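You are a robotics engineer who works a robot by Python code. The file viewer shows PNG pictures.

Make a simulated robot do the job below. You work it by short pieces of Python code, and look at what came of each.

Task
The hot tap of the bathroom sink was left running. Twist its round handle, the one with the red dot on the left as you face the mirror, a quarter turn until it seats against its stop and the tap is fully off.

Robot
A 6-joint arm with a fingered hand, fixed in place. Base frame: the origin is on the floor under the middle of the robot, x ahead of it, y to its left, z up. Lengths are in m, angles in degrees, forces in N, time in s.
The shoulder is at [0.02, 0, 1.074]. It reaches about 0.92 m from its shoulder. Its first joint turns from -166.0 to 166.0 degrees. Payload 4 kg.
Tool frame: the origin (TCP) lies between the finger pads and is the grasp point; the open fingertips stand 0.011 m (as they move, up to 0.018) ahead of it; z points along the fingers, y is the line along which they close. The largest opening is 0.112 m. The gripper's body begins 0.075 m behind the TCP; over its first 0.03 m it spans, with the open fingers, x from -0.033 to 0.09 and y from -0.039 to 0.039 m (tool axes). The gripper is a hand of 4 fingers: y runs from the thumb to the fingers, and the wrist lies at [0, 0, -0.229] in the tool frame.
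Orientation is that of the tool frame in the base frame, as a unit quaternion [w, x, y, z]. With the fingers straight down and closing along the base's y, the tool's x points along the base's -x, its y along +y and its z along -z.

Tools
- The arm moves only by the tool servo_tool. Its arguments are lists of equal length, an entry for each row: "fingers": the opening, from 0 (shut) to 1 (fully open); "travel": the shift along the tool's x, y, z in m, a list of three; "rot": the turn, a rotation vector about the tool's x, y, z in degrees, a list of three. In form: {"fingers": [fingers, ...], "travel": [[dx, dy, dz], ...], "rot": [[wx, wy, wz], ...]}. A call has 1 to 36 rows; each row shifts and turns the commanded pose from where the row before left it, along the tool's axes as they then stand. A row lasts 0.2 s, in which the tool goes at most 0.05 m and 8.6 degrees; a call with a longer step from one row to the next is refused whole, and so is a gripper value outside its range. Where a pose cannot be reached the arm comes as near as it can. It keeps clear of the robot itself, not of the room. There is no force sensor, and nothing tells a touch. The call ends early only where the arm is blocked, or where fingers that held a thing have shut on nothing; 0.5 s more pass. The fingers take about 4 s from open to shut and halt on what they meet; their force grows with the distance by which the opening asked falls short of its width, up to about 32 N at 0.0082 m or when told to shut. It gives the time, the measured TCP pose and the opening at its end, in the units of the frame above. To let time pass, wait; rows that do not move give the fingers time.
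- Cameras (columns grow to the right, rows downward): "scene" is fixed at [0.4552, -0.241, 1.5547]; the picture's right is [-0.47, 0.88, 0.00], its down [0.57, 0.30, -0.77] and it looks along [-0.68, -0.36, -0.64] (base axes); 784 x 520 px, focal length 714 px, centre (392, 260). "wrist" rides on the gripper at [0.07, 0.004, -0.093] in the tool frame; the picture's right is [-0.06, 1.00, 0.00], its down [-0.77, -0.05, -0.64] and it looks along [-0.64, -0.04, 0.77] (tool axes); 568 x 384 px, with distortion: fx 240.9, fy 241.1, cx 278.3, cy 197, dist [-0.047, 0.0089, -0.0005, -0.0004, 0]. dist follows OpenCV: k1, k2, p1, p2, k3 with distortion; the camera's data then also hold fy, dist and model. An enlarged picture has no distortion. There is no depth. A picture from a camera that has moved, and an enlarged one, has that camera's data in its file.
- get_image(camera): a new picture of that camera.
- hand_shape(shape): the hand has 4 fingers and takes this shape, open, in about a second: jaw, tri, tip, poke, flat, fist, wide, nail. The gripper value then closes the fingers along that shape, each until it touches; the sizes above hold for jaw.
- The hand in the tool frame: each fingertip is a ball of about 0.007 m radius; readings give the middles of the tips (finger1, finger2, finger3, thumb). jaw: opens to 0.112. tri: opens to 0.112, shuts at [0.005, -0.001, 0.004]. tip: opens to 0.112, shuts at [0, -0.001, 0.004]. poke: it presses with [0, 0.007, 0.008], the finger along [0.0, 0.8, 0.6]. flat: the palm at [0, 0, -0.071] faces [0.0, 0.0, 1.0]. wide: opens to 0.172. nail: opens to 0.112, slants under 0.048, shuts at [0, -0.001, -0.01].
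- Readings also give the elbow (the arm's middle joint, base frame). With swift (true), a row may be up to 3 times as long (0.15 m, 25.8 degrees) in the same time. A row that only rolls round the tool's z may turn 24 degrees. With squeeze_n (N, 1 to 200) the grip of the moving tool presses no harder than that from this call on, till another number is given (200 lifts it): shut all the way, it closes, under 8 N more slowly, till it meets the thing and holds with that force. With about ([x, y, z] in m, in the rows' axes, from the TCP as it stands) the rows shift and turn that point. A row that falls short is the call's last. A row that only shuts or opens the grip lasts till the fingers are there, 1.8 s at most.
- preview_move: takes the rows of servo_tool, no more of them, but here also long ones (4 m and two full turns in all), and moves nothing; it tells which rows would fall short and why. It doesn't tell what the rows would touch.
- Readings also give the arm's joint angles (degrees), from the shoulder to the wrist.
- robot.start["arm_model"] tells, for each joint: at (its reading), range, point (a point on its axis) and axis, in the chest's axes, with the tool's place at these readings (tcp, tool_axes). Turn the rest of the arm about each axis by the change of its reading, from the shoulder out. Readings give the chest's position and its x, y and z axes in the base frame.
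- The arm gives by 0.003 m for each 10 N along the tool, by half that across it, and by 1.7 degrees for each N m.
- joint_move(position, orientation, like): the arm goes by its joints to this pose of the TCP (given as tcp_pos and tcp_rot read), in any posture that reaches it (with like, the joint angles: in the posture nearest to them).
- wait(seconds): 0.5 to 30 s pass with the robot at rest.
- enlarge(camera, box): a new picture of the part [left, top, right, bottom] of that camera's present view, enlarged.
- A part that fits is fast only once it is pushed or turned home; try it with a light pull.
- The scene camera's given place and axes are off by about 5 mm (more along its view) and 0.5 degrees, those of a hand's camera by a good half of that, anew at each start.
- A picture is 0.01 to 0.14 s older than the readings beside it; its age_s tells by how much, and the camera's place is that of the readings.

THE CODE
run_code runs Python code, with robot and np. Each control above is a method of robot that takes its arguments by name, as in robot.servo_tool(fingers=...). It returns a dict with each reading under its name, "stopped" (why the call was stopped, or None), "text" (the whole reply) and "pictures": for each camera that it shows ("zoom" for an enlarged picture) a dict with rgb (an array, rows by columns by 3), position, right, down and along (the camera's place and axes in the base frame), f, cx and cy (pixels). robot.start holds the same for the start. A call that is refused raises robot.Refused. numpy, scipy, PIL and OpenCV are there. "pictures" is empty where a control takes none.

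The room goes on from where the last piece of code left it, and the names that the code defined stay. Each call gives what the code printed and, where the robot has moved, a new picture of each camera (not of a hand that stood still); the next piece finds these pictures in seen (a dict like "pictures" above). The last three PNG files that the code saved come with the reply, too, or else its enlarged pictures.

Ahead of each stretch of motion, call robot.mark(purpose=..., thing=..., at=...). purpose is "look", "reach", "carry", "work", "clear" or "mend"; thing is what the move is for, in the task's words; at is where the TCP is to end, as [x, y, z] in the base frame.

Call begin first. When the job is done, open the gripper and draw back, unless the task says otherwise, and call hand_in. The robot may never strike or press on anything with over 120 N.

Request:
begin()

```text
The code runs in /workdir/runs/start0.
clock: 0.0
tcp_pos: [-0.2545, -0.3091, 1.1514]
tcp_rot: [0.0, 0.0, 1.0, 0.001]
width: 0.1121
shape: jaw
fingertips: [[0.0191, 0.0624, 0.0043], [-0.0006, 0.0624, 0.0048], [-0.0184, 0.0622, 0.0042], [0.0003, -0.0644, 0.0032]]
joint angles: [131.5, 11.9, 0.0, 98.0, 0.1, 70.1, 138.4]
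elbow: [-0.0586, -0.0878, 1.4458]
chest position: [0.0002, -0.0001, 1.0751]
chest axes: [[1.0, 0.0, 0.0], [0.0, 1.0, 0.0], [0.0, 0.0, 1.0]]
at 0 s; pictures: scene, wrist
```

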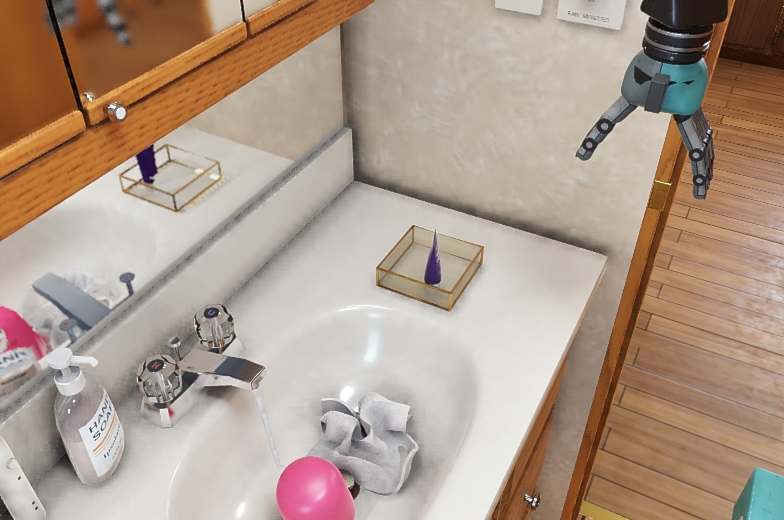

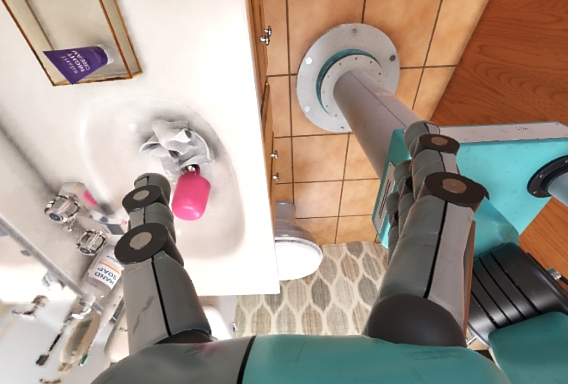

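```python
s=robot.start
print(s.keys())
print(s['text'])
for k,v in s['pictures'].items():
    print(k,{a:b for a,b in v.items() if a!='rgb'})
print(s['arm_model'])
from PIL import Image
z=robot.enlarge(camera='scene',box=[110,290,290,440])
print(z['text'])
Z1=z['pictures']['zoom']; print({a:b for a,b in Z1.items() if a!='rgb'},Z1['rgb'].shape)
Image.fromarray(Z1['rgb']).save('z1.png')
z=robot.enlarge(camera='wrist',box=[30,170,150,280])
Z2=z['pictures']['zoom']; print({a:b for a,b in Z2.items() if a!='rgb'},Z2['rgb'].shape)
Image.fromarray(Z2['rgb']).save('z2.png')
```

```text
dict_keys(['stopped', 'text', 'clock', 'tcp_pos', 'tcp_rot', 'width', 'shape', 'fingertips', 'joint angles', 'elbow', 'chest position', 'chest axes', 'pictures', 'arm_model'])
clock: 0.0
tcp_pos: [-0.2545, -0.3091, 1.1514]
tcp_rot: [0.0, 0.0, 1.0, 0.001]
width: 0.1121
shape: jaw
fingertips: [[0.0191, 0.0624, 0.0043], [-0.0006, 0.0624, 0.0048], [-0.0184, 0.0622, 0.0042], [0.0003, -0.0644, 0.0032]]
joint angles: [131.5, 11.9, 0.0, 98.0, 0.1, 70.1, 138.4]
elbow: [-0.0586, -0.0878, 1.4458]
chest position: [0.0002, -0.0001, 1.0751]
chest axes: [[1.0, 0.0, 0.0], [0.0, 1.0, 0.0], [0.0, 0.0, 1.0]]
scene {'position': array([ 0.4552, -0.241 ,  1.5547]), 'right': array([-0.4674,  0.884 ,  0.    ]), 'down': array([ 0.5662,  0.2994, -0.768 ]), 'along': array([-0.6789, -0.359 , -0.6404]), 'f': 714.3, 'cx': 392.0, 'cy': 260.0, 'age_s': 0.018}
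wrist {'position': array([-0.3238, -0.3048,  1.2439]), 'right': array([6.280e-02, 9.981e-01, 1.000e-04]), 'down': array([ 0.766 , -0.0482,  0.641 ]), 'along': array([ 0.6397, -0.0402, -0.7676]), 'f': 240.9, 'cx': 278.3, 'cy': 197.0, 'fy': 241.1, 'dist': array([-0.047 ,  0.0089, -0.0005, -0.0004,  0.    ]), 'model': 'radial', 'age_s': 0.046}
{'at': [131.5, 11.91, 0.0, 97.96, 0.08, 70.14, 138.41], 'range': [[-164.0, 164.0], [-84.0, 118.0], [0.0, 0.0], [2.0, 147.0], [-84.0, 84.0], [-115.0, 115.0], [-172.0, 172.0]], 'point': [[0.02, 0.0, -0.1647], [0.02, 0.0, 0.0], [0.0041, -0.018, 0.114], [-0.0573, -0.0873, 0.3724], [-0.2052, -0.2545, 0.3314], [-0.2537, -0.3091, 0.305], [-0.2537, -0.3091, 0.235]], 'axis': [[0.0, 0.0, -1.0], [0.7489, -0.6627, 0.0], [0.0, 0.0, 0.0], [0.7489, -0.6627, 0.0], [0.2252, 0.2546, -0.9405], [0.748, -0.6637, -0.0005], [-0.0003, 0.0004, -1.0]], 'slides': [False, False, False, False, False, False, False], 'tcp': [-0.2538, -0.309, 0.0762], 'tool_axes': [[-1.0, -0.0002, 0.0003], [-0.0002, 1.0, 0.0004], [-0.0003, 0.0004, -1.0]]}
3.47 times; it has an f, cx and cy of its own
{'position': array([ 0.4552, -0.241 ,  1.5547]), 'right': array([-0.4674,  0.884 ,  0.    ]), 'down': array([ 0.5662,  0.2994, -0.768 ]), 'along': array([-0.6789, -0.359 , -0.6404]), 'f': 2476.4, 'cx': 1057.6, 'cy': -104.0, 'age_s': 0.038} (520, 784, 3)
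{'position': array([-0.3238, -0.3048,  1.2439]), 'right': array([6.280e-02, 9.981e-01, 1.000e-04]), 'down': array([ 0.766 , -0.0482,  0.641 ]), 'along': array([ 0.6397, -0.0402, -0.7676]), 'f': 801.6, 'cx': 932.6, 'cy': 93.2, 'age_s': 0.022} (383, 568, 3)
at 3 s; pictures: z1.png, z2.png
```

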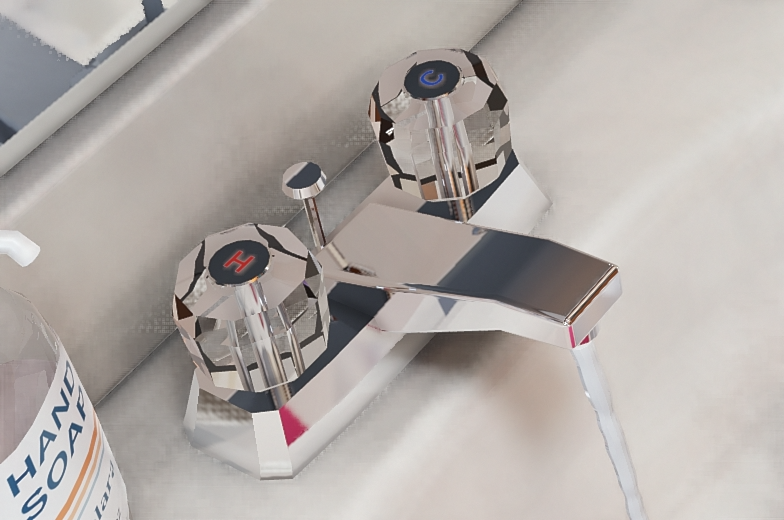

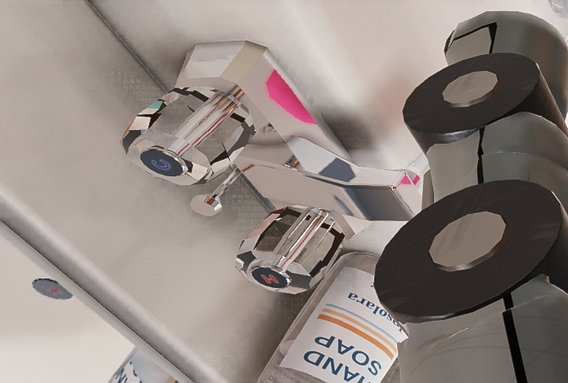

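```python
import cv2
from scipy.spatial.transform import Rotation as R
def ray(c,u,v):
    if 'dist' in c and c.get('dist') is not None:
        K=np.array([[c['f'],0,c['cx']],[0,c.get('fy',c['f']),c['cy']],[0,0,1]])
        x,y=cv2.undistortPoints(np.array([[[u,v]]],float),K,np.array(c['dist'],float))[0,0]
    else:
        x,y=(u-c['cx'])/c['f'],(v-c['cy'])/c['f']
    d=np.array(c['along'])+x*np.array(c['right'])+y*np.array(c['down'])
    return np.array(c['position']),d/np.linalg.norm(d)
def tri(*rs):
    A=np.zeros((3,3));b=np.zeros(3)
    for p,d in rs:
        M=np.eye(3)-np.outer(d,d);A+=M;b+=M@p
    x=np.linalg.solve(A,b)
    return x,[float(np.linalg.norm(np.cross(x-p,d))) for p,d in rs]
def proj(c,X):
    d=np.array(X)-c['position'];x=d@c['right']/(d@c['along']);y=d@c['down']/(d@c['along'])
    if 'dist' in c:
        k=c['dist'];r2=x*x+y*y;s=1+k[0]*r2+k[1]*r2*r2;x*=s;y*=s
    return np.array([c['cx']+c['f']*x,c['cy']+c['f']*y])
def onz(r,z):
    p,d=r;return p+d*(z-p[2])/d[2]
print('H',tri(ray(Z1,239,262),ray(Z2,270,277)))
print('C',tri(ray(Z1,432,79),ray(Z2,162,163)))
print('rod',tri(ray(Z1,304,177),ray(Z2,204,205)))
S0=s['pictures']['scene'];W0=s['pictures']['wrist']
z=robot.enlarge(camera='scene',box=[115,340,215,430]);Z3=z['pictures']['zoom']
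Image.fromarray(Z3['rgb']).save('z3.png')
z=robot.enlarge(camera='wrist',box=[0,160,200,384]);Z4=z['pictures']['zoom']
Image.fromarray(Z4['rgb']).save('z4.png')
z=robot.enlarge(camera='scene',box=[0,0,392,260]);Z5=z['pictures']['zoom']
Image.fromarray(Z5['rgb']).save('z5.png')
```

```text
H (array([ 0.07821403, -0.76189227,  0.9147513 ]), [0.004567577867916288, 0.004567577867916358])
C (array([-0.02598733, -0.76239435,  0.91350799]), [0.005007669002506052, 0.0050076690025062315])
rod (array([ 0.02543146, -0.78322437,  0.89804104]), [0.004872988545774858, 0.004872988545774557])
at 7 s; pictures: z3.png, z4.png, z5.png
```

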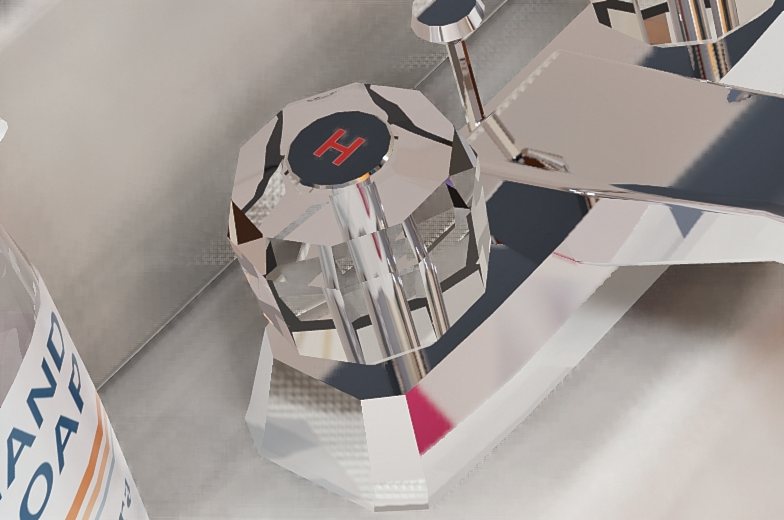

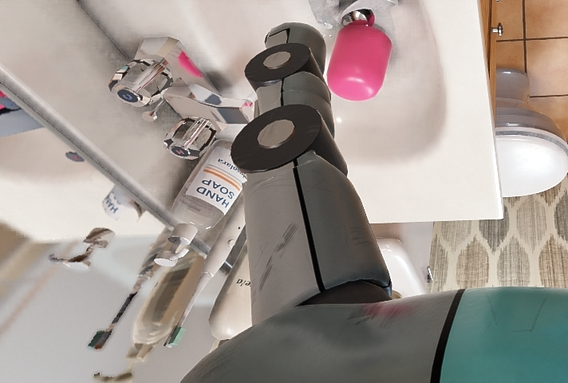

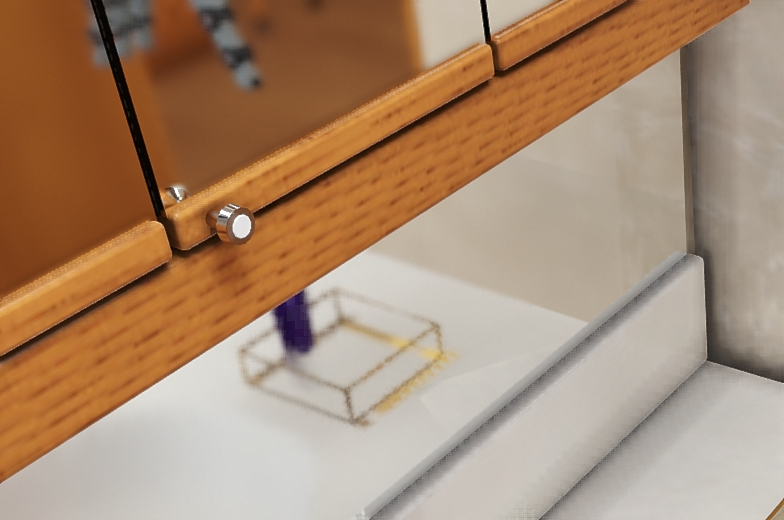

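```python
def onp(r,ax,val):
    p,d=r;return p+d*(val-p[ax])/d[ax]
for zc in (0.83,0.84,0.85):
    print(zc,'corner',onz(ray(S0,355,181),zc),'front corner',onz(ray(S0,607,257),zc),'splash foot',onz(ray(Z3,100,388),zc),onz(ray(Z3,235,260),zc),'base',onz(ray(Z3,400,510),zc))
    xw=onz(ray(S0,355,181),zc)[0]
    print('  splash top',onp(ray(Z5,702,257),0,xw),onp(ray(Z5,685,253),0,xw),'mirror top',onp(ray(Z5,681,50),0,xw),'cab',onp(ray(Z5,750,3),0,xw))
# mirror image of fingertips
for name,P in (('thumb',[-0.2545,-0.3091-0.0644,1.148]),('fing',[-0.2545,-0.3091+0.0624,1.147])):
    for ym in (-0.68,-0.70,-0.72,-0.74):
        Q=np.array(P);Q[1]=2*ym-Q[1];print(name,ym,proj(Z5,Q))
print(proj(S0,[-0.2545,-0.3091-0.0644,1.148]),proj(S0,[-0.2545,-0.3091+0.0624,1.147]))
for y in (-0.70,-0.72,-0.74):
    print(y,[onp(ray(Z5,*p),1,y).round(3) for p in ((0,482),(380,232),(750,3),(237,224))])
z=robot.enlarge(camera='scene',box=[0,320,200,520]);Z6=z['pictures']['zoom']
Image.fromarray(Z6['rgb']).save('z6.png')
z=robot.enlarge(camera='scene',box=[540,0,784,220]);Z7=z['pictures']['zoom']
Image.fromarray(Z7['rgb']).save('z7.png')
z=robot.enlarge(camera='wrist',box=[30,220,150,330]);Z8=z['pictures']['zoom']
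Image.fromarray(Z8['rgb']).save('z8.png')
```

```text
0.83 corner [-0.48066118 -0.81232463  0.83      ] front corner [-0.47967155 -0.34811565  0.83      ] splash foot [ 0.10976224 -0.8224908   0.83      ] [ 0.06841866 -0.82200608  0.83      ] base [ 0.10410062 -0.74191171  0.83      ]
  splash top [-0.48066118 -0.81621566  0.93719892] [-0.48066118 -0.83338341  0.93660994] mirror top [-0.48066118 -0.82766665  1.11826528] cab [-0.48066118 -0.76474695  1.16596443]
0.84 corner [-0.4677474  -0.80444103  0.84      ] front corner [-0.46677143 -0.34663758  0.84      ] splash foot [ 0.11452887 -0.81446691  0.84      ] [ 0.07375578 -0.81398889  0.84      ] base [ 0.10894537 -0.73499972  0.84      ]
  splash top [-0.4677474  -0.80827837  0.9457197 ] [-0.4677474  -0.82520922  0.94513885] mirror top [-0.4677474  -0.81957134  1.12428756] cab [-0.4677474  -0.75751986  1.17132852]
0.85 corner [-0.45483363 -0.79655743  0.85      ] front corner [-0.45387132 -0.34515952  0.85      ] splash foot [ 0.11929551 -0.80644303  0.85      ] [ 0.07909291 -0.8059717   0.85      ] base [ 0.11379012 -0.72808774  0.85      ]
  splash top [-0.45483363 -0.80034107  0.95424048] [-0.45483363 -0.81703503  0.95366776] mirror top [-0.45483363 -0.81147604  1.13030984] cab [-0.45483363 -0.75029278  1.17669261]
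thumb -0.68 [320.95908727  77.64046778]
thumb -0.7 [278.12861195  67.13744808]
thumb -0.72 [236.48248765  56.92485854]
thumb -0.74 [195.97225966  46.99081696]
fing -0.68 [189.5558424   46.65574936]
fing -0.7 [150.33522699  37.02133723]
fing -0.72 [112.15299161  27.64199965]
fing -0.74 [74.96843778 18.50773919]
[586.06266272 143.19453087] [705.23322284 173.29561951]
-0.7 [array([ 0.22 , -0.7  ,  1.221]), array([ 0.002, -0.7  ,  1.222]), array([-0.365, -0.7  ,  1.214]), array([ 0.082, -0.7  ,  1.264])]
-0.72 [array([ 0.209, -0.72 ,  1.206]), array([-0.018, -0.72 ,  1.207]), array([-0.401, -0.72 ,  1.199]), array([ 0.066, -0.72 ,  1.251])]
-0.74 [array([ 0.199, -0.74 ,  1.192]), array([-0.037, -0.74 ,  1.193]), array([-0.436, -0.74 ,  1.184]), array([ 0.05 , -0.74 ,  1.238])]
at 11 s; pictures: z6.png, z7.png, z8.png
```

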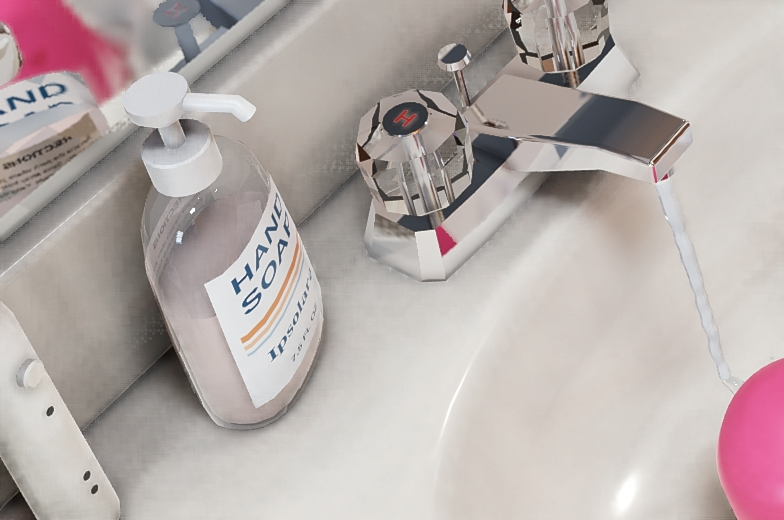

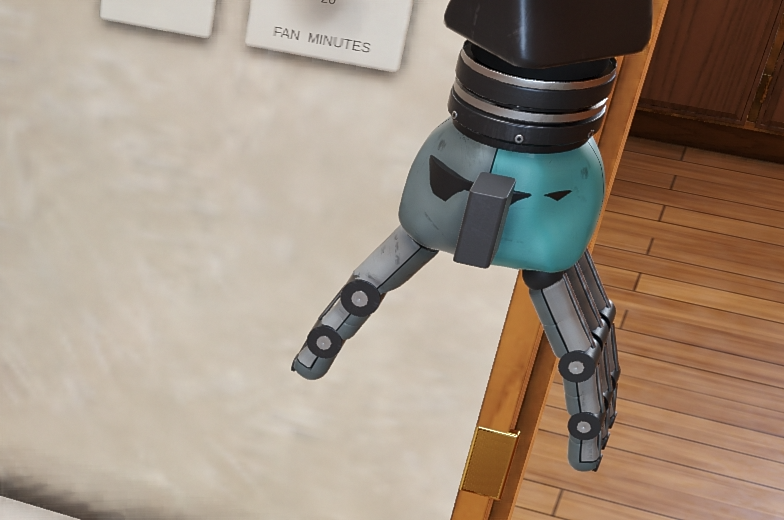

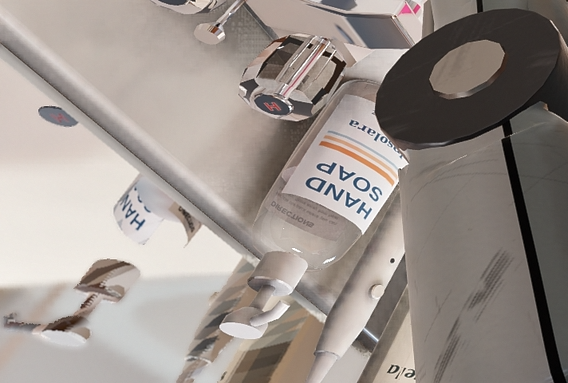

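```python
from scipy.optimize import least_squares
am=s['arm_model'];chest=np.array(s['chest position'])
q0=np.array(am['at']);PT=np.array(am['point']);AX=np.array(am['axis']);RG=np.array(am['range'])
def fk(q,pts=False):
    Rm=np.eye(3);t=np.zeros(3);P=[]
    for i in range(7):
        P.append(Rm@PT[i]+t+chest)
        if i==2: continue
        Ri=R.from_rotvec(AX[i]/np.linalg.norm(AX[i])*np.radians(q[i]-q0[i])).as_matrix()
        t=t+Rm@(PT[i]-Ri@PT[i]);Rm=Rm@Ri
    p=Rm@np.array(am['tcp'])+t+chest;T=Rm@np.array(am['tool_axes']).T
    return (p,T,np.array(P)) if pts else (p,T)
idx=[0,1,3,4,5,6]
def ik(p,T,qi):
    def f(x):
        q=np.zeros(7);q[idx]=x;a,B=fk(q)
        return np.r_[(a-p)*1000,R.from_matrix(B@T.T).as_rotvec()*300]
    lo=RG[idx,0].copy();lo[2]=12
    r=least_squares(f,np.clip(np.array(qi)[idx],lo+1,RG[idx,1]-1),bounds=(lo,RG[idx,1]))
    q=np.zeros(7);q[idx]=r.x;return q,np.linalg.norm(r.fun)
def ori(phi,th):
    ph,t=np.radians([phi,th]);h=np.array([np.cos(ph),np.sin(ph),0])
    z=-(h*np.sin(t)+np.array([0,0,np.cos(t)]));x=-h*np.cos(t)+np.array([0,0,np.sin(t)])
    return np.c_[x,np.cross(z,x),z]
np.set_printoptions(suppress=True,precision=4,linewidth=160)
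K=np.array([0.078,-0.765,0.905])
for th in (30,35,40,45,50,60):
    for phi in (155,145,135,125,95,65,55,45,35):
        q,e=ik(K,ori(phi,th),[86,70,0,50,0,30,90])
        print(th,phi,q.round(0),round(e,1),fk(q,True)[2][3].round(2))
print(proj(Z7,[-0.2545,-0.3091-0.0644,1.148]),proj(Z7,[-0.2545+0.0184,-0.3091+0.0624,1.147]))
z=robot.enlarge(camera='wrist',box=[35,180,135,260]);Z9=z['pictures']['zoom']
Image.fromarray(Z9['rgb']).resize((1136,768),Image.LANCZOS).save('z9.png');print(Z9['rgb'].shape)
z=robot.enlarge(camera='scene',box=[150,295,280,400]);Z10=z['pictures']['zoom']
Image.fromarray(Z10['rgb']).save('z10.png')
```

```text
30 155 [ 98.  78.   0.  24. -48.  52.  64.] 41.2 [-0.03 -0.38  1.12]
30 145 [ 97.  79.   0.  22. -44.  52.  70.] 23.3 [-0.03 -0.39  1.12]
30 135 [ 96.  79.   0.  21. -39.  53.  77.] 6.6 [-0.02 -0.39  1.11]
30 125 [ 94.  71.   0.  37. -26.  44.  74.] 0.0 [-0.   -0.38  1.16]
30 95 [86. 65.  0. 52. -1. 33. 90.] 0.0 [ 0.05 -0.37  1.21]
30 65 [ 78.  71.   0.  39.  24.  43. 106.] 0.0 [ 0.1  -0.37  1.17]
30 55 [ 76.  79.   0.  20.  39.  53. 103.] 4.5 [ 0.12 -0.38  1.11]
30 45 [ 74.  79.   0.  22.  44.  52. 109.] 21.0 [ 0.12 -0.37  1.12]
30 35 [ 73.  78.   0.  24.  48.  52. 116.] 38.7 [ 0.13 -0.37  1.12]
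35 155 [100.  79.   0.  24. -52.  47.  65.] 39.1 [-0.04 -0.38  1.11]
35 145 [ 99.  80.   0.  22. -48.  47.  72.] 18.6 [-0.04 -0.38  1.11]
35 135 [ 97.  77.   0.  26. -40.  45.  74.] 0.0 [-0.03 -0.38  1.12]
35 125 [ 94.  68.   0.  47. -26.  34.  71.] 0.0 [-0.01 -0.37  1.18]
35 95 [86. 62.  0. 60. -1. 23. 89.] 0.0 [ 0.05 -0.36  1.22]
35 65 [ 77.  68.   0.  48.  25.  33. 109.] 0.0 [ 0.1  -0.36  1.19]
35 55 [ 75.  75.   0.  32.  37.  43. 108.] 0.0 [ 0.12 -0.37  1.14]
35 45 [ 73.  80.   0.  22.  47.  47. 108.] 15.9 [ 0.14 -0.37  1.11]
35 35 [ 72.  79.   0.  23.  52.  47. 114.] 36.3 [ 0.14 -0.37  1.11]
40 155 [101.  80.   0.  23. -56.  43.  67.] 37.4 [-0.05 -0.38  1.1 ]
40 145 [100.  81.   0.  22. -51.  43.  73.] 14.3 [-0.05 -0.38  1.1 ]
40 135 [ 98.  73.   0.  39. -39.  35.  69.] 0.0 [-0.03 -0.38  1.15]
40 125 [ 96.  67.   0.  53. -27.  25.  69.] 0.0 [-0.02 -0.37  1.19]
40 95 [86. 61.  0. 66. -1. 13. 89.] 0.0 [ 0.05 -0.36  1.23]
40 65 [ 76.  66.   0.  54.  26.  24. 110.] 0.0 [ 0.11 -0.36  1.2 ]
40 55 [ 74.  72.   0.  41.  37.  33. 112.] 0.0 [ 0.13 -0.37  1.16]
40 45 [ 71.  81.   0.  22.  51.  43. 107.] 11.3 [ 0.15 -0.37  1.1 ]
40 35 [ 70.  80.   0.  23.  55.  43. 112.] 34.3 [ 0.15 -0.37  1.1 ]
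45 155 [102.  82.   0.  23. -59.  38.  68.] 36.2 [-0.06 -0.38  1.09]
45 145 [102.  82.   0.  21. -54.  38.  73.] 10.7 [-0.06 -0.38  1.09]
45 135 [ 99.  72.   0.  45. -40.  27.  66.] 0.0 [-0.04 -0.38  1.16]
45 125 [ 97.  66.   0.  58. -29.  17.  67.] 0.0 [-0.02 -0.37  1.2 ]
45 95 [86. 60.  0. 72. -1.  4. 89.] 0.0 [ 0.05 -0.35  1.24]
45 65 [ 75.  65.   0.  59.  28.  16. 112.] 0.0 [ 0.11 -0.36  1.2 ]
45 55 [ 72.  71.   0.  47.  38.  25. 114.] 0.0 [ 0.14 -0.36  1.17]
45 45 [ 70.  82.   0.  21.  54.  38. 106.] 7.4 [ 0.15 -0.37  1.09]
45 35 [ 69.  82.   0.  23.  58.  38. 112.] 32.8 [ 0.16 -0.36  1.09]
50 155 [104.  83.   0.  22. -62.  34.  68.] 35.5 [-0.07 -0.38  1.08]
50 145 [103.  84.   0.  21. -57.  33.  73.] 7.9 [-0.07 -0.38  1.08]
50 135 [101.  72.   0.  49. -42.  20.  64.] 0.0 [-0.05 -0.37  1.16]
50 125 [ 98.  66.   0.  62. -32.   9.  65.] 0.0 [-0.03 -0.37  1.2 ]
50 95 [86. 59.  0. 76. -1. -5. 89.] 0.0 [ 0.04 -0.35  1.24]
50 65 [ 74.  65.   0.  63.  30.   8. 114.] 0.0 [ 0.12 -0.35  1.2 ]
50 55 [ 71.  71.   0.  51.  41.  18. 116.] 0.0 [ 0.14 -0.36  1.17]
50 45 [ 69.  84.   0.  21.  56.  33. 106.] 4.2 [ 0.16 -0.36  1.08]
50 35 [ 68.  83.   0.  22.  61.  34. 111.] 31.8 [ 0.17 -0.36  1.08]
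60 155 [106.  87.   0.  20. -67.  25.  69.] 36.0 [-0.09 -0.38  1.06]
60 145 [105.  87.   0.  19. -62.  23.  73.] 4.7 [-0.08 -0.38  1.06]
60 135 [103.  73.   0.  53. -48.   8.  60.] 0.0 [-0.06 -0.37  1.15]
60 125 [100.  67.   0.  67. -38.  -4.  61.] 0.0 [-0.04 -0.37  1.19]
60 95 [ 86.  60.   0.  82.  -1. -22.  89.] 0.0 [ 0.04 -0.35  1.24]
60 65 [ 72.  67.   0.  68.  36.  -5. 119.] 0.0 [ 0.13 -0.35  1.2 ]
60 55 [ 69.  72.   0.  55.  46.   6. 121.] 0.0 [ 0.16 -0.36  1.16]
60 45 [ 66.  87.   0.  19.  61.  23. 106.] 0.5 [ 0.18 -0.36  1.06]
60 35 [ 66.  87.   0.  20.  66.  24. 110.] 31.8 [ 0.18 -0.36  1.06]
[316.2084 338.4054] [590.6961 430.0753]
(383, 568, 3)
at 14 s; pictures: z9.png, z10.png
```

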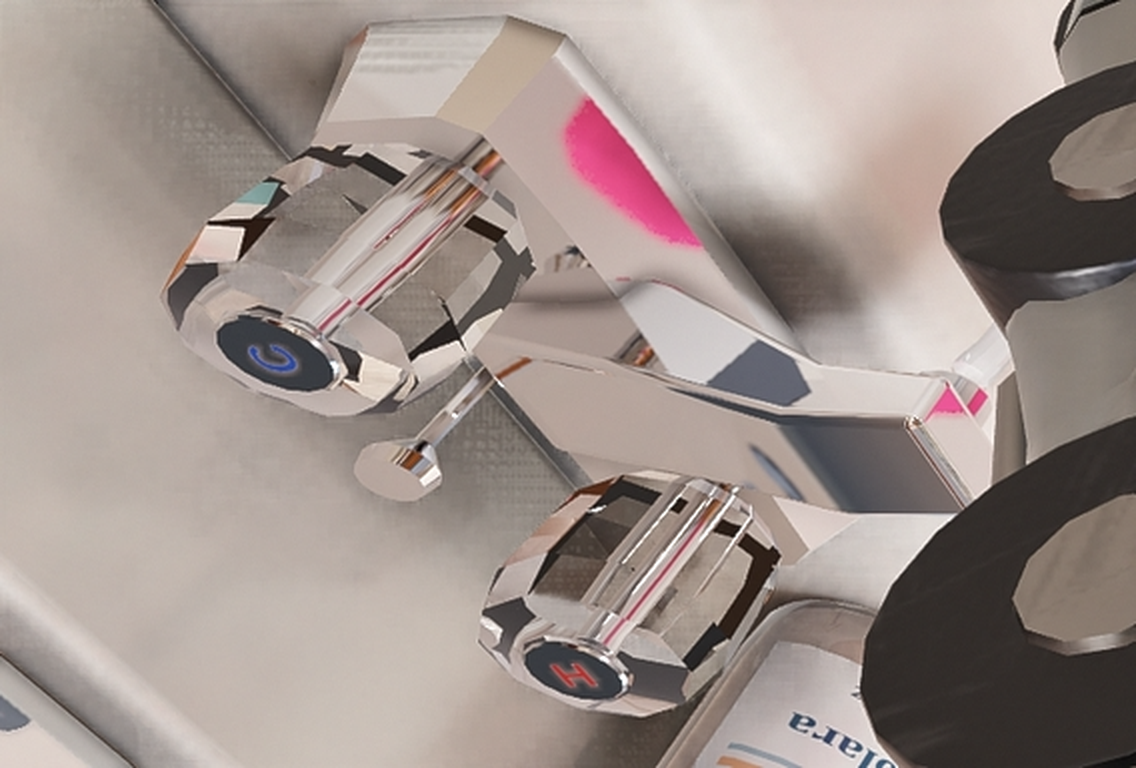

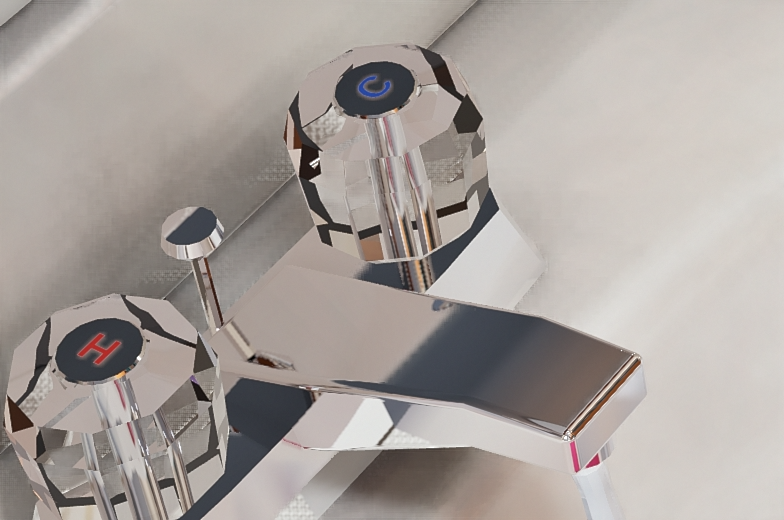

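```python
def Rq(q): return R.from_quat([q[1],q[2],q[3],q[0]]).as_matrix()
def adj(c,e):
    B=np.c_[c['right'],c['down'],c['along']];c=dict(c)
    c['position']=np.array(c['position'])+B@e[:3];B=B@R.from_rotvec(e[3:]).as_matrix()
    c['right'],c['down'],c['along']=B.T;return c
T0=Rq(s['tcp_rot']);p0=np.array(s['tcp_pos']);ft=np.array(s['fingertips'])@T0.T+p0
h=lambda u,v:(u/2,v*383/768)
obs={'H':[(0,Z10,(99,349)),(1,Z9,h(573,674))],'C':[(0,Z10,(374,88)),(1,Z9,h(272,357))],
'rod':[(0,Z10,(191,226)),(1,Z9,h(393,474))],'sp':[(0,Z10,(637,354)),(1,Z9,h(912,422))],
'kink':[(0,Z10,(545,318)),(1,Z9,h(782,412))],'pump':[(0,Z6,(155,93)),(1,Z8,(240,330))]}
known=[(0,Z7,(311,365),ft[3]),(0,Z7,(584,457),ft[2])]
def ba():
    names=list(obs)
    X0=np.concatenate([tri(*[ray(c,*uv) for k,c,uv in obs[n]])[0] for n in names])
    sig=np.r_[.004,.004,.007,[np.radians(.45)]*3,.0025,.0025,.004,[np.radians(.3)]*3]
    def f(x):
        E=x[:12].reshape(2,6);r=[x[:12]/sig];X=x[12:].reshape(-1,3)
        for n,P in zip(names,X):
            for k,c,uv in obs[n]: r.append((proj(adj(c,E[k]),P)-uv)/max(1.2,c['f']*0.0006))
        for k,c,uv,P in known: r.append((proj(adj(c,E[k]),P)-uv)/(c['f']*0.0025))
        r.append([(X[0,2]-X[1,2])/0.0005])
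        return np.concatenate(r)
    r=least_squares(f,np.r_[np.zeros(12),X0],x_scale=0.01)
    cov=np.linalg.inv(r.jac.T@r.jac)
    print('cost',r.cost,'sd H',np.sqrt(np.diag(cov))[12:15])
    return r.x[:12].reshape(2,6),dict(zip(names,r.x[12:].reshape(-1,3)))
E,X=ba();print(E);[print(k,v) for k,v in X.items()]
c=adj(Z3,E[0]);H=X['H']
im=Z3['rgb'].copy()
for dz,rr,col in ((0,.0105,(0,255,0)),(-.008,.023,(255,255,0)),(-.02,.026,(0,255,255)),(-.034,.025,(255,0,255)),(-.045,.02,(0,0,255))):
    pts=np.array([proj(c,H+[rr*np.cos(a),rr*np.sin(a),dz]) for a in np.linspace(0,2*np.pi,60)])
    cv2.polylines(im,[pts.astype(np.int32)],True,col,1)
Image.fromarray(im).save('o.png')
for a,b in (((317,150),(342,129)),((337,164),(362,140))):
    d=onz(ray(c,*b),H[2])-onz(ray(c,*a),H[2]);print('H stroke',np.degrees(np.arctan2(d[1],d[0])))
```

```text
cost 3.085894376169079 sd H [0.0037 0.005  0.0046]
[[ 0.0005 -0.0037 -0.0025  0.0096  0.0017 -0.0015]
 [-0.0016  0.      0.0018  0.0022 -0.0004 -0.0001]]
H [ 0.0722 -0.7602  0.9211]
C [-0.0315 -0.7604  0.921 ]
rod [ 0.0198 -0.7808  0.9053]
sp [ 0.0057 -0.6508  0.9105]
kink [ 0.0041 -0.6806  0.9071]
pump [ 0.1685 -0.7738  1.0219]
H stroke 175.68917819466145
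H stroke -179.81987652015937
at 14 s; pictures: o.png
```

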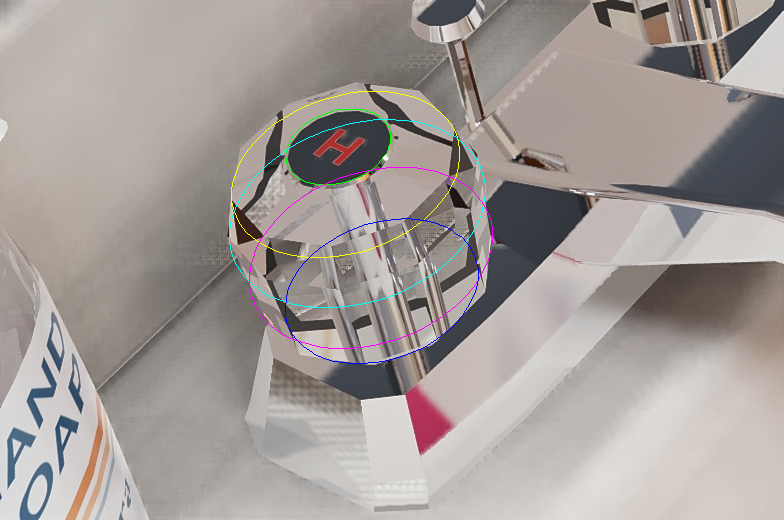

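```python
A=lambda c,k:adj(c,E[k])
print('spout back',tri(ray(A(Z10,0),282,266),ray(A(Z9,1),*h(528,360))))
print('H mirror',onz(ray(A(Z6,0),175,11),H[2]),onz(ray(A(Z2,1),50,289),H[2]))
def plane(c,a,b):
    p,d1=ray(c,*a);_,d2=ray(c,*b);n=np.cross(d1,d2);return p,n/np.linalg.norm(n)
def hit(r,pl):
    p,d=r;return p+d*((pl[0]-p)@pl[1])/(d@pl[1])
pl=plane(A(Z9,1),h(155,0),h(290,158))
print('foot',hit(ray(A(Z10,0),165,298),pl),hit(ray(A(Z10,0),470,5),pl))
# base plate by symmetry
xm=(X['H'][0]+X['C'][0])/2
for zc in (0.84,0.845,0.85,0.855):
    a=onz(ray(A(Z3,0),428,510),zc);b=onz(ray(A(Z9,1),*h(568,35)),zc);f=onz(ray(A(Z3,0),235,260),zc)
    print(zc,a-[xm,H[1],0],b-[xm,H[1],0],'foot',f-H)
pl=plane(A(Z9,1),h(528,360),h(782,412))
for uv in ((282,266),(350,279),(420,293),(480,305),(545,318)):
    P=hit(ray(A(Z10,0),*uv),pl);P[0]=2*xm-P[0];print('spout edge hot side rel',P-H)
print('soap',[(onz(ray(A(Z6,0),*uv),0.848)-H).round(3) for uv in ((240,430),(290,410),(322,350))],onz(ray(A(Z6,0),250,110),1.012)-H)
G=H+[0,0,-0.017]
for th in (28,30,33,35,38,40):
    out=[]
    for phi in (146,143,140,137,52,49,46,43,40):
        T=ori(phi,th);q,e=ik(G-0.010*T[:,2],T,[86,70,0,50,0,30,90]);out.append((phi,int(q[3]),round(float(e),1)))
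    print(th,out)
```

```text
spout back (array([ 0.0085, -0.7625,  0.884 ]), [0.0046131144322252605, 0.004613114432225145])
H mirror [ 0.0714 -0.9078  0.9211] [ 0.074  -0.9105  0.9211]
foot [ 0.0054 -0.8171  0.8473] [-0.1334 -0.8217  0.8422]
0.84 [0.0737 0.0228 0.84  ] [-0.0722  0.0211  0.84  ] foot [-0.0114 -0.0629 -0.0811]
0.845 [0.0762 0.0262 0.845 ] [-0.0755  0.0265  0.845 ] foot [-0.0086 -0.0589 -0.0761]
0.85 [0.0787 0.0297 0.85  ] [-0.0789  0.0318  0.85  ] foot [-0.0059 -0.0548 -0.0711]
0.855 [0.0812 0.0331 0.855 ] [-0.0823  0.0372  0.855 ] foot [-0.0031 -0.0508 -0.0661]
spout edge hot side rel [-0.0354 -0.0098 -0.0395]
spout edge hot side rel [-0.0353  0.0142 -0.0326]
spout edge hot side rel [-0.0354  0.0382 -0.0257]
spout edge hot side rel [-0.0355  0.0583 -0.02  ]
spout edge hot side rel [-0.0356  0.0795 -0.014 ]
soap [array([ 0.129,  0.003, -0.073]), array([ 0.111,  0.015, -0.073]), array([ 0.081,  0.005, -0.073])] [0.0799 0.017  0.0909]
28 [(146, 23, 23.1), (143, 22, 18.0), (140, 22, 13.1), (137, 21, 8.2), (52, 21, 6.4), (49, 22, 11.2), (46, 22, 16.1), (43, 23, 21.2), (40, 23, 26.3)]
30 [(146, 23, 21.1), (143, 22, 15.7), (140, 22, 10.4), (137, 21, 5.2), (52, 21, 3.3), (49, 22, 8.4), (46, 22, 13.7), (43, 23, 19.1), (40, 23, 24.5)]
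33 [(146, 23, 18.3), (143, 22, 12.4), (140, 22, 6.6), (137, 21, 0.9), (52, 28, 0.0), (49, 22, 4.4), (46, 22, 10.1), (43, 23, 16.0), (40, 23, 22.0)]
35 [(146, 23, 16.5), (143, 22, 10.3), (140, 22, 4.1), (137, 30, 0.0), (52, 34, 0.0), (49, 22, 1.8), (46, 22, 7.9), (43, 22, 14.1), (40, 23, 20.4)]
38 [(146, 22, 14.0), (143, 22, 7.2), (140, 22, 0.6), (137, 37, 0.0), (52, 40, 0.0), (49, 30, 0.0), (46, 22, 4.7), (43, 22, 11.4), (40, 23, 18.2)]
40 [(146, 22, 12.4), (143, 22, 5.3), (140, 30, 0.0), (137, 40, 0.0), (52, 43, 0.0), (49, 35, 0.0), (46, 22, 2.7), (43, 22, 9.7), (40, 23, 16.8)]
at 14 s; pictures: none, as the robot has not moved
```

```python
def O(phi,th,psi):
    p,ps=np.radians([phi,psi]);y=np.array([np.cos(ps),np.sin(ps),0]);z=np.array([0,0,-1.])
    return R.from_rotvec(np.radians(th)*np.array([-np.sin(p),np.cos(p),0])).as_matrix()@np.c_[np.cross(y,z),y,z]
def rows(p,T,way):
    tr,ro,fi=[],[],[]
    for P,B,f in way:
        tr.append((T.T@(P-p)).tolist());ro.append(np.degrees(R.from_matrix(T.T@B).as_rotvec()).tolist());fi.append(float(f));p,T=P,B
    return dict(fingers=fi,travel=tr,rot=ro)
def ease(n,k=3):
    w=np.minimum(1,np.minimum(np.arange(1,n+1),np.arange(n,0,-1))/k);return np.cumsum(w)/w.sum()
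G=H+[0,0,-0.020];Tg=O(131,30,245);Pg=G-0.010*Tg[:,2];Pp=Pg-0.055*Tg[:,2]
way=[(p0+(Pp-p0)*u+np.array([0,0,0.02])*np.sin(np.pi*u),O(131,30*u,90+155*u),1+(0.56-1)*u) for u in ease(22)]
rw=rows(p0,T0,way)
print(np.linalg.norm(rw['travel'],axis=1).max(),np.linalg.norm(rw['rot'],axis=1).max())
q=q0
for P,B,f in way[::3]:
    q,e=ik(P,B,q);print(P,q.round(),round(e,1),'wrist',fk(q,True)[2][5])
w2=[(Pg,Tg,.56)]
for a in np.linspace(0,74,8)[1:]:
    B=O(131-a,30,245-a);w2.append((G-0.01*B[:,2],B,.56))
for a in (10,20,30):
    B=O(57,30,171-a);w2.append((G-0.01*B[:,2],B,.56))
for P,B,f in w2:
    q,e=ik(P,B,q);print(P,q.round(),round(e,1),'wrist',fk(q,True)[2][5])
print(robot.preview_move(**rows(p0,T0,way+w2))['text'])
```

```text
0.02916724680754106 7.893609339117268
[-0.2494 -0.3162  1.1492] [131.  12.   0.  98.  -1.  70. 138.] 0.0 wrist [-0.2507 -0.3147  1.378 ]
[-0.2087 -0.3731  1.1314] [126.  16.   0.  97. -11.  66. 131.] 0.0 wrist [-0.2204 -0.3595  1.3595]
[-0.1629 -0.4371  1.1094] [120.  21.   0.  94. -18.  61. 120.] 0.0 wrist [-0.1863 -0.41    1.3354]
[-0.1171 -0.5011  1.0838] [114.  27.   0.  89. -22.  56. 106.] 0.0 wrist [-0.1521 -0.4607  1.3063]
[-0.0713 -0.565   1.054 ] [109.  34.   0.  83. -25.  50.  89.] 0.0 wrist [-0.1176 -0.5116  1.2716]
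[-0.0254 -0.629   1.02  ] [104.  43.   0.  74. -27.  46.  72.] 0.0 wrist [-0.0829 -0.5629  1.2314]
[ 0.0204 -0.693   0.983 ] [100.  54.   0.  60. -29.  44.  55.] 0.0 wrist [-0.0478 -0.6146  1.1868]
[ 0.0509 -0.7357  0.9574] [ 98.  63.   0.  46. -32.  45.  45.] 0.0 wrist [-0.0242 -0.6493  1.1555]
[ 0.0689 -0.7564  0.9097] [ 96.  72.   0.  35. -32.  47.  48.] 0.0 wrist [-0.0062 -0.67    1.1078]
[ 0.0697 -0.7559  0.9097] [ 93.  66.   0.  48. -21.  38.  49.] 0.0 wrist [ 0.0117 -0.6572  1.1078]
[ 0.0705 -0.7555  0.9097] [ 90.  64.   0.  54. -12.  33.  55.] 0.0 wrist [ 0.0316 -0.6478  1.1078]
[ 0.0714 -0.7553  0.9097] [88. 62.  0. 57. -4. 31. 62.] 0.0 wrist [ 0.0529 -0.6423  1.1079]
[ 0.0723 -0.7552  0.9097] [85. 62.  0. 57.  4. 31. 70.] 0.0 wrist [ 0.0749 -0.6408  1.1079]
[ 0.0733 -0.7553  0.9097] [82. 64.  0. 54. 12. 33. 77.] 0.0 wrist [ 0.0968 -0.6433  1.1079]
[ 0.0741 -0.7556  0.9097] [79. 66.  0. 48. 20. 38. 83.] 0.0 wrist [ 0.1178 -0.6498  1.1079]
[ 0.075  -0.756   0.9097] [76. 72.  0. 35. 32. 46. 84.] 0.0 wrist [ 0.1373 -0.66    1.1079]
[ 0.075  -0.756   0.9097] [76. 72.  0. 35. 32. 46. 94.] 0.0 wrist [ 0.1373 -0.66    1.1079]
[ 0.075  -0.756   0.9097] [ 76.  72.   0.  35.  32.  46. 104.] 0.0 wrist [ 0.1373 -0.66    1.1079]
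[ 0.075  -0.756   0.9097] [ 76.  72.   0.  35.  32.  46. 114.] 0.0 wrist [ 0.1373 -0.66    1.1079]
every row is in reach
fingertips at the last pose, as now bent (base frame): [[0.015, -0.732, 0.912], [0.025, -0.72, 0.902], [0.036, -0.707, 0.893], [0.125, -0.797, 0.91]]
at 17 s; pictures: scene, wrist
```

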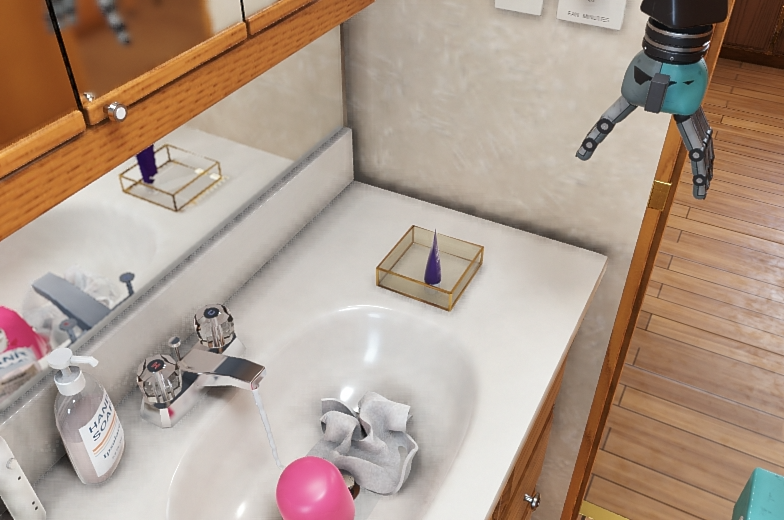

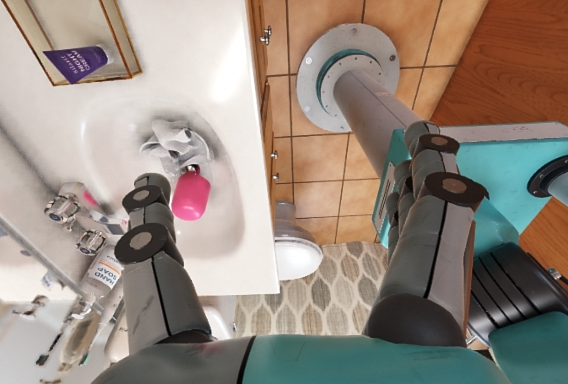

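```python
robot.mark(purpose='reach',thing='hot tap handle',at=Pg.tolist())
r=robot.servo_tool(**rw);print(r['text'])
r1=r
W1=robot.get_image(camera='wrist')['pictures']['wrist']
uv=proj(A(W1,1),H);print(uv)
Y1=robot.enlarge(camera='wrist',box=[int(uv[0]-120),int(uv[1]-110),int(uv[0]+180),int(uv[1]+90)])['pictures']['zoom']
Image.fromarray(Y1['rgb']).resize((Y1['rgb'].shape[1]*2,Y1['rgb'].shape[0]*2),Image.LANCZOS).save('y1.png')
Y2=robot.enlarge(camera='scene',box=[60,250,300,420])['pictures']['zoom']
Image.fromarray(Y2['rgb']).save('y2.png')
```

```text
clock: 22.8
tcp_pos: [0.0542, -0.7346, 0.9587]
tcp_rot: [0.155, 0.943, -0.209, 0.208]
width: 0.0631
shape: jaw
fingertips: [[0.0193, 0.0381, 0.0057], [-0.0002, 0.0372, 0.0056], [-0.0192, 0.0378, 0.0053], [0.0006, -0.0406, 0.003]]
joint angles: [97.3, 62.9, 0.0, 46.6, -31.8, 44.8, 45.4]
elbow: [-0.0269, -0.359, 1.2182]
joints allow a turn about the tool's z of: [120.0, -210.0]
chest position: [0.0002, -0.0001, 1.0751]
chest axes: [[1.0, 0.0, 0.0], [0.0, 1.0, 0.0], [0.0, 0.0, 1.0]]
[289.4447 129.1829]
at 25 s; pictures: scene, wrist, y1.png, y2.png
```

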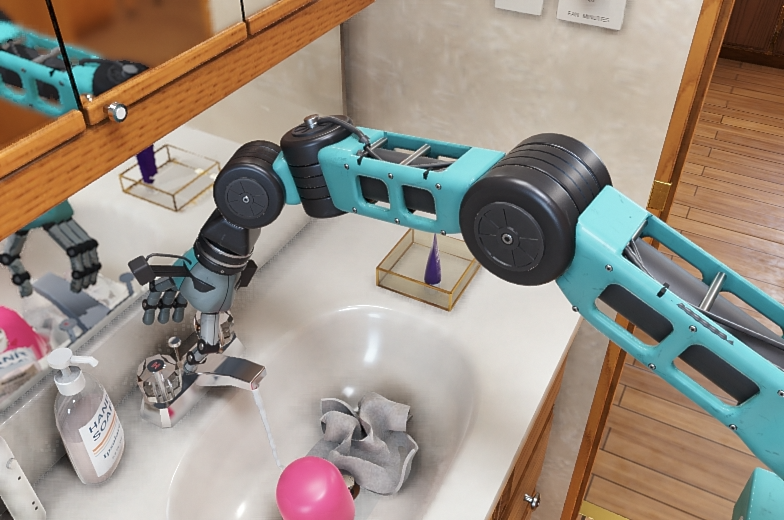

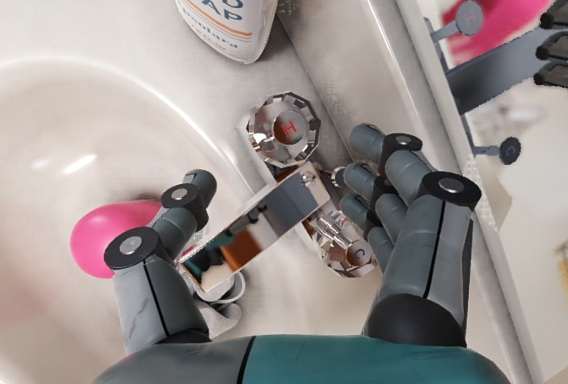

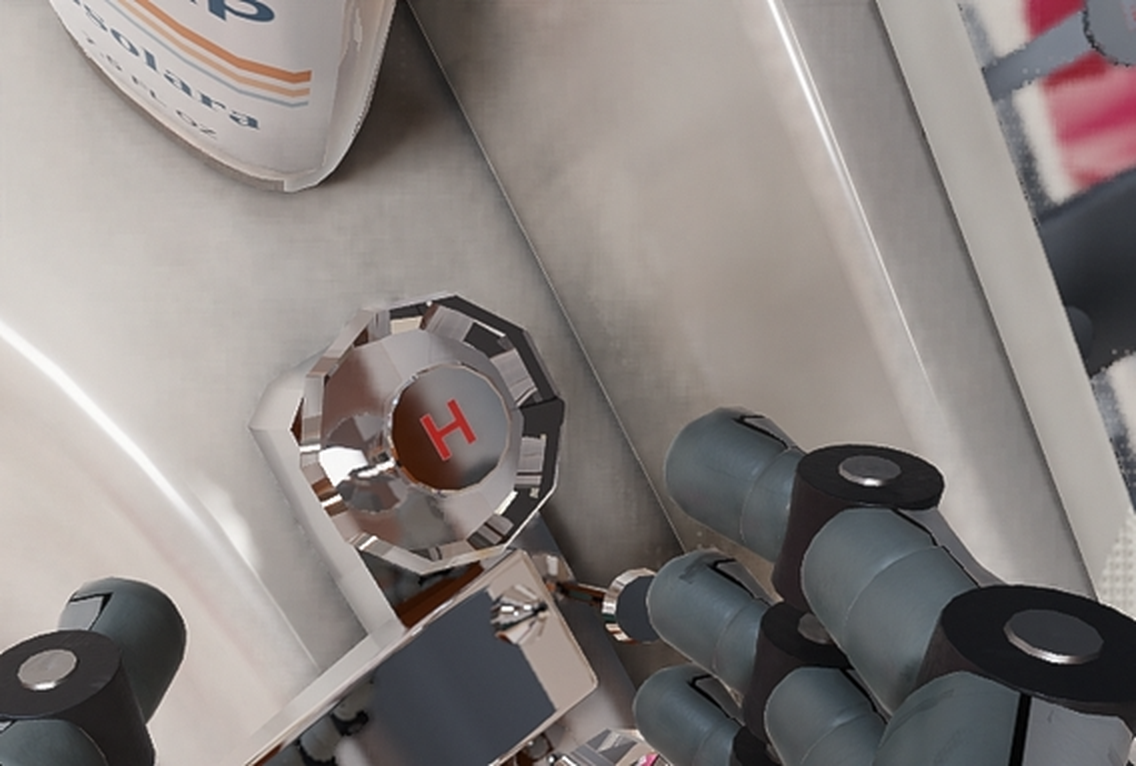

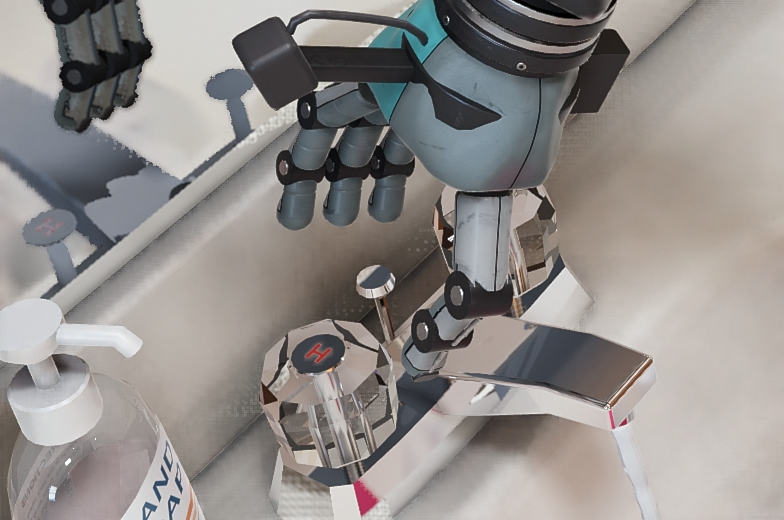

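```python
T1=Rq(r1['tcp_rot']);p1=np.array(r1['tcp_pos']);ft1=np.array(r1['fingertips'])@T1.T+p1
g=lambda u,v:(u/2,v/2)
obs['H']+= [(1,Y1,g(448,430)),(0,Y2,(318,353))]
Y3=robot.enlarge(camera='wrist',box=[165,140,395,300])['pictures']['zoom']
Image.fromarray(Y3['rgb']).resize((Y3['rgb'].shape[1]*2,Y3['rgb'].shape[0]*2),Image.LANCZOS).save('y3.png')
known+= [(0,Y2,uv,P) for uv,P in zip(((294,211),(341,208),(386,204),(421,361)),ft1)]
kw=[(1,Y1,g(*uv),P) for uv,P in zip(((716,462),(693,595),(673,705),(127,637)),ft1)]
def ba():
    names=list(obs)
    X0=np.concatenate([tri(*[ray(c,*uv) for k,c,uv in obs[n]])[0] for n in names])
    sig=np.r_[.004,.004,.007,[np.radians(.45)]*3,.0025,.0025,.004,[np.radians(.3)]*3]
    def f(x):
        E=x[:12].reshape(2,6);r=[x[:12]/sig];X=x[12:].reshape(-1,3)
        for n,P in zip(names,X):
            for k,c,uv in obs[n]: r.append((proj(adj(c,E[k]),P)-uv)/(c['f']*(0.003 if k else 0.0006)))
        for k,c,uv,P in known+kw: r.append((proj(adj(c,E[k]),P)-uv)/(c['f']*0.001/np.linalg.norm(P-c['position'])))
        r.append([(X[0,2]-X[1,2])/0.0005])
        return np.concatenate(r)
    r=least_squares(f,np.r_[np.zeros(12),X0],x_scale=0.01)
    cov=np.linalg.inv(r.jac.T@r.jac)
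    print('cost',r.cost,'sd H',np.sqrt(np.diag(cov))[12:15]);print(r.fun.round(1))
    return r.x[:12].reshape(2,6),dict(zip(names,r.x[12:].reshape(-1,3)))
E,X=ba();print(E);[print(k,v) for k,v in X.items()];H=X['H']
c=A(Y1,1)
V=[(455,294),(525,330),(564,403),(556,485),(508,550),(430,573),(350,549),(300,470),(307,377),(360,310)]
for dz in (-.014,-.018,-.022,-.026):
    P=np.array([onz(ray(c,*g(*uv)),H[2]+dz) for uv in V]);m=P.mean(0);print(dz,m-H,np.linalg.norm(P-m,axis=1).mean())
print(np.degrees(np.arctan2(*(P-m)[:,1::-1].T)).round())
for a,b in (((424,416),(450,459)),((451,401),(474,442))):
    d=onz(ray(c,*g(*b)),H[2])-onz(ray(c,*g(*a)),H[2]);print('H stroke',np.degrees(np.arctan2(d[1],d[0])))
pl=plane(c,g(410,0),g(680,545));print('foot',hit(ray(A(Z10,0),165,298),pl)-H)
pl=plane(c,g(775,0),g(915,380));print('splash top',hit(ray(A(Y2,0),150,225),pl)-H)
```

```text
cost 8.781922714381547 sd H [0.0006 0.0008 0.0013]
[ 0.2 -1.  -0.6  1.   0.1 -0.8 -0.9  0.1 -0.1  1.   0.9  0.7 -0.1 -0.2  0.1 -0.4 -0.2  0.  -0.1 -0.  -0.1 -0.3  0.5 -0.2  0.1  0.1 -0.3  0.1  0.1  0.1 -0.4
  0.1 -0.  -0.   0.1 -0.  -0.1 -0.1  0.3 -0.2  0.6 -0.4 -0.2  0.1  0.   0.8  0.1  1.2 -0.6  0.8  0.6 -2.1  0.5  0.4 -0.4  0.4  0.6 -0.2 -0.9 -0.2  0. ]
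[[ 0.0008 -0.0038 -0.0043  0.0078  0.0006 -0.0065]
 [-0.0022  0.0003 -0.0004  0.0054  0.0048  0.0035]]
H [ 0.0729 -0.7617  0.9163]
C [-0.0311 -0.762   0.9163]
rod [ 0.0204 -0.7826  0.9009]
sp [ 0.0061 -0.6516  0.907 ]
kink [ 0.0045 -0.6815  0.9033]
pump [ 0.1699 -0.7753  1.0179]
-0.014 [-0.0006 -0.001  -0.014 ] 0.026334258100703573
-0.018 [-0.0008 -0.0019 -0.018 ] 0.026955852908536176
-0.022 [-0.0009 -0.0028 -0.022 ] 0.027577447716368764
-0.026 [-0.0011 -0.0037 -0.026 ] 0.02819904252420133
[ -38.  -72. -107. -142. -178.  146.  110.   73.   36.    2.]
H stroke -178.25807507598105
H stroke -179.67759544578408
foot [-0.0703 -0.0615 -0.0796]
splash top [0.0578 0.0125 0.126 ]
at 27 s; pictures: y3.png
```

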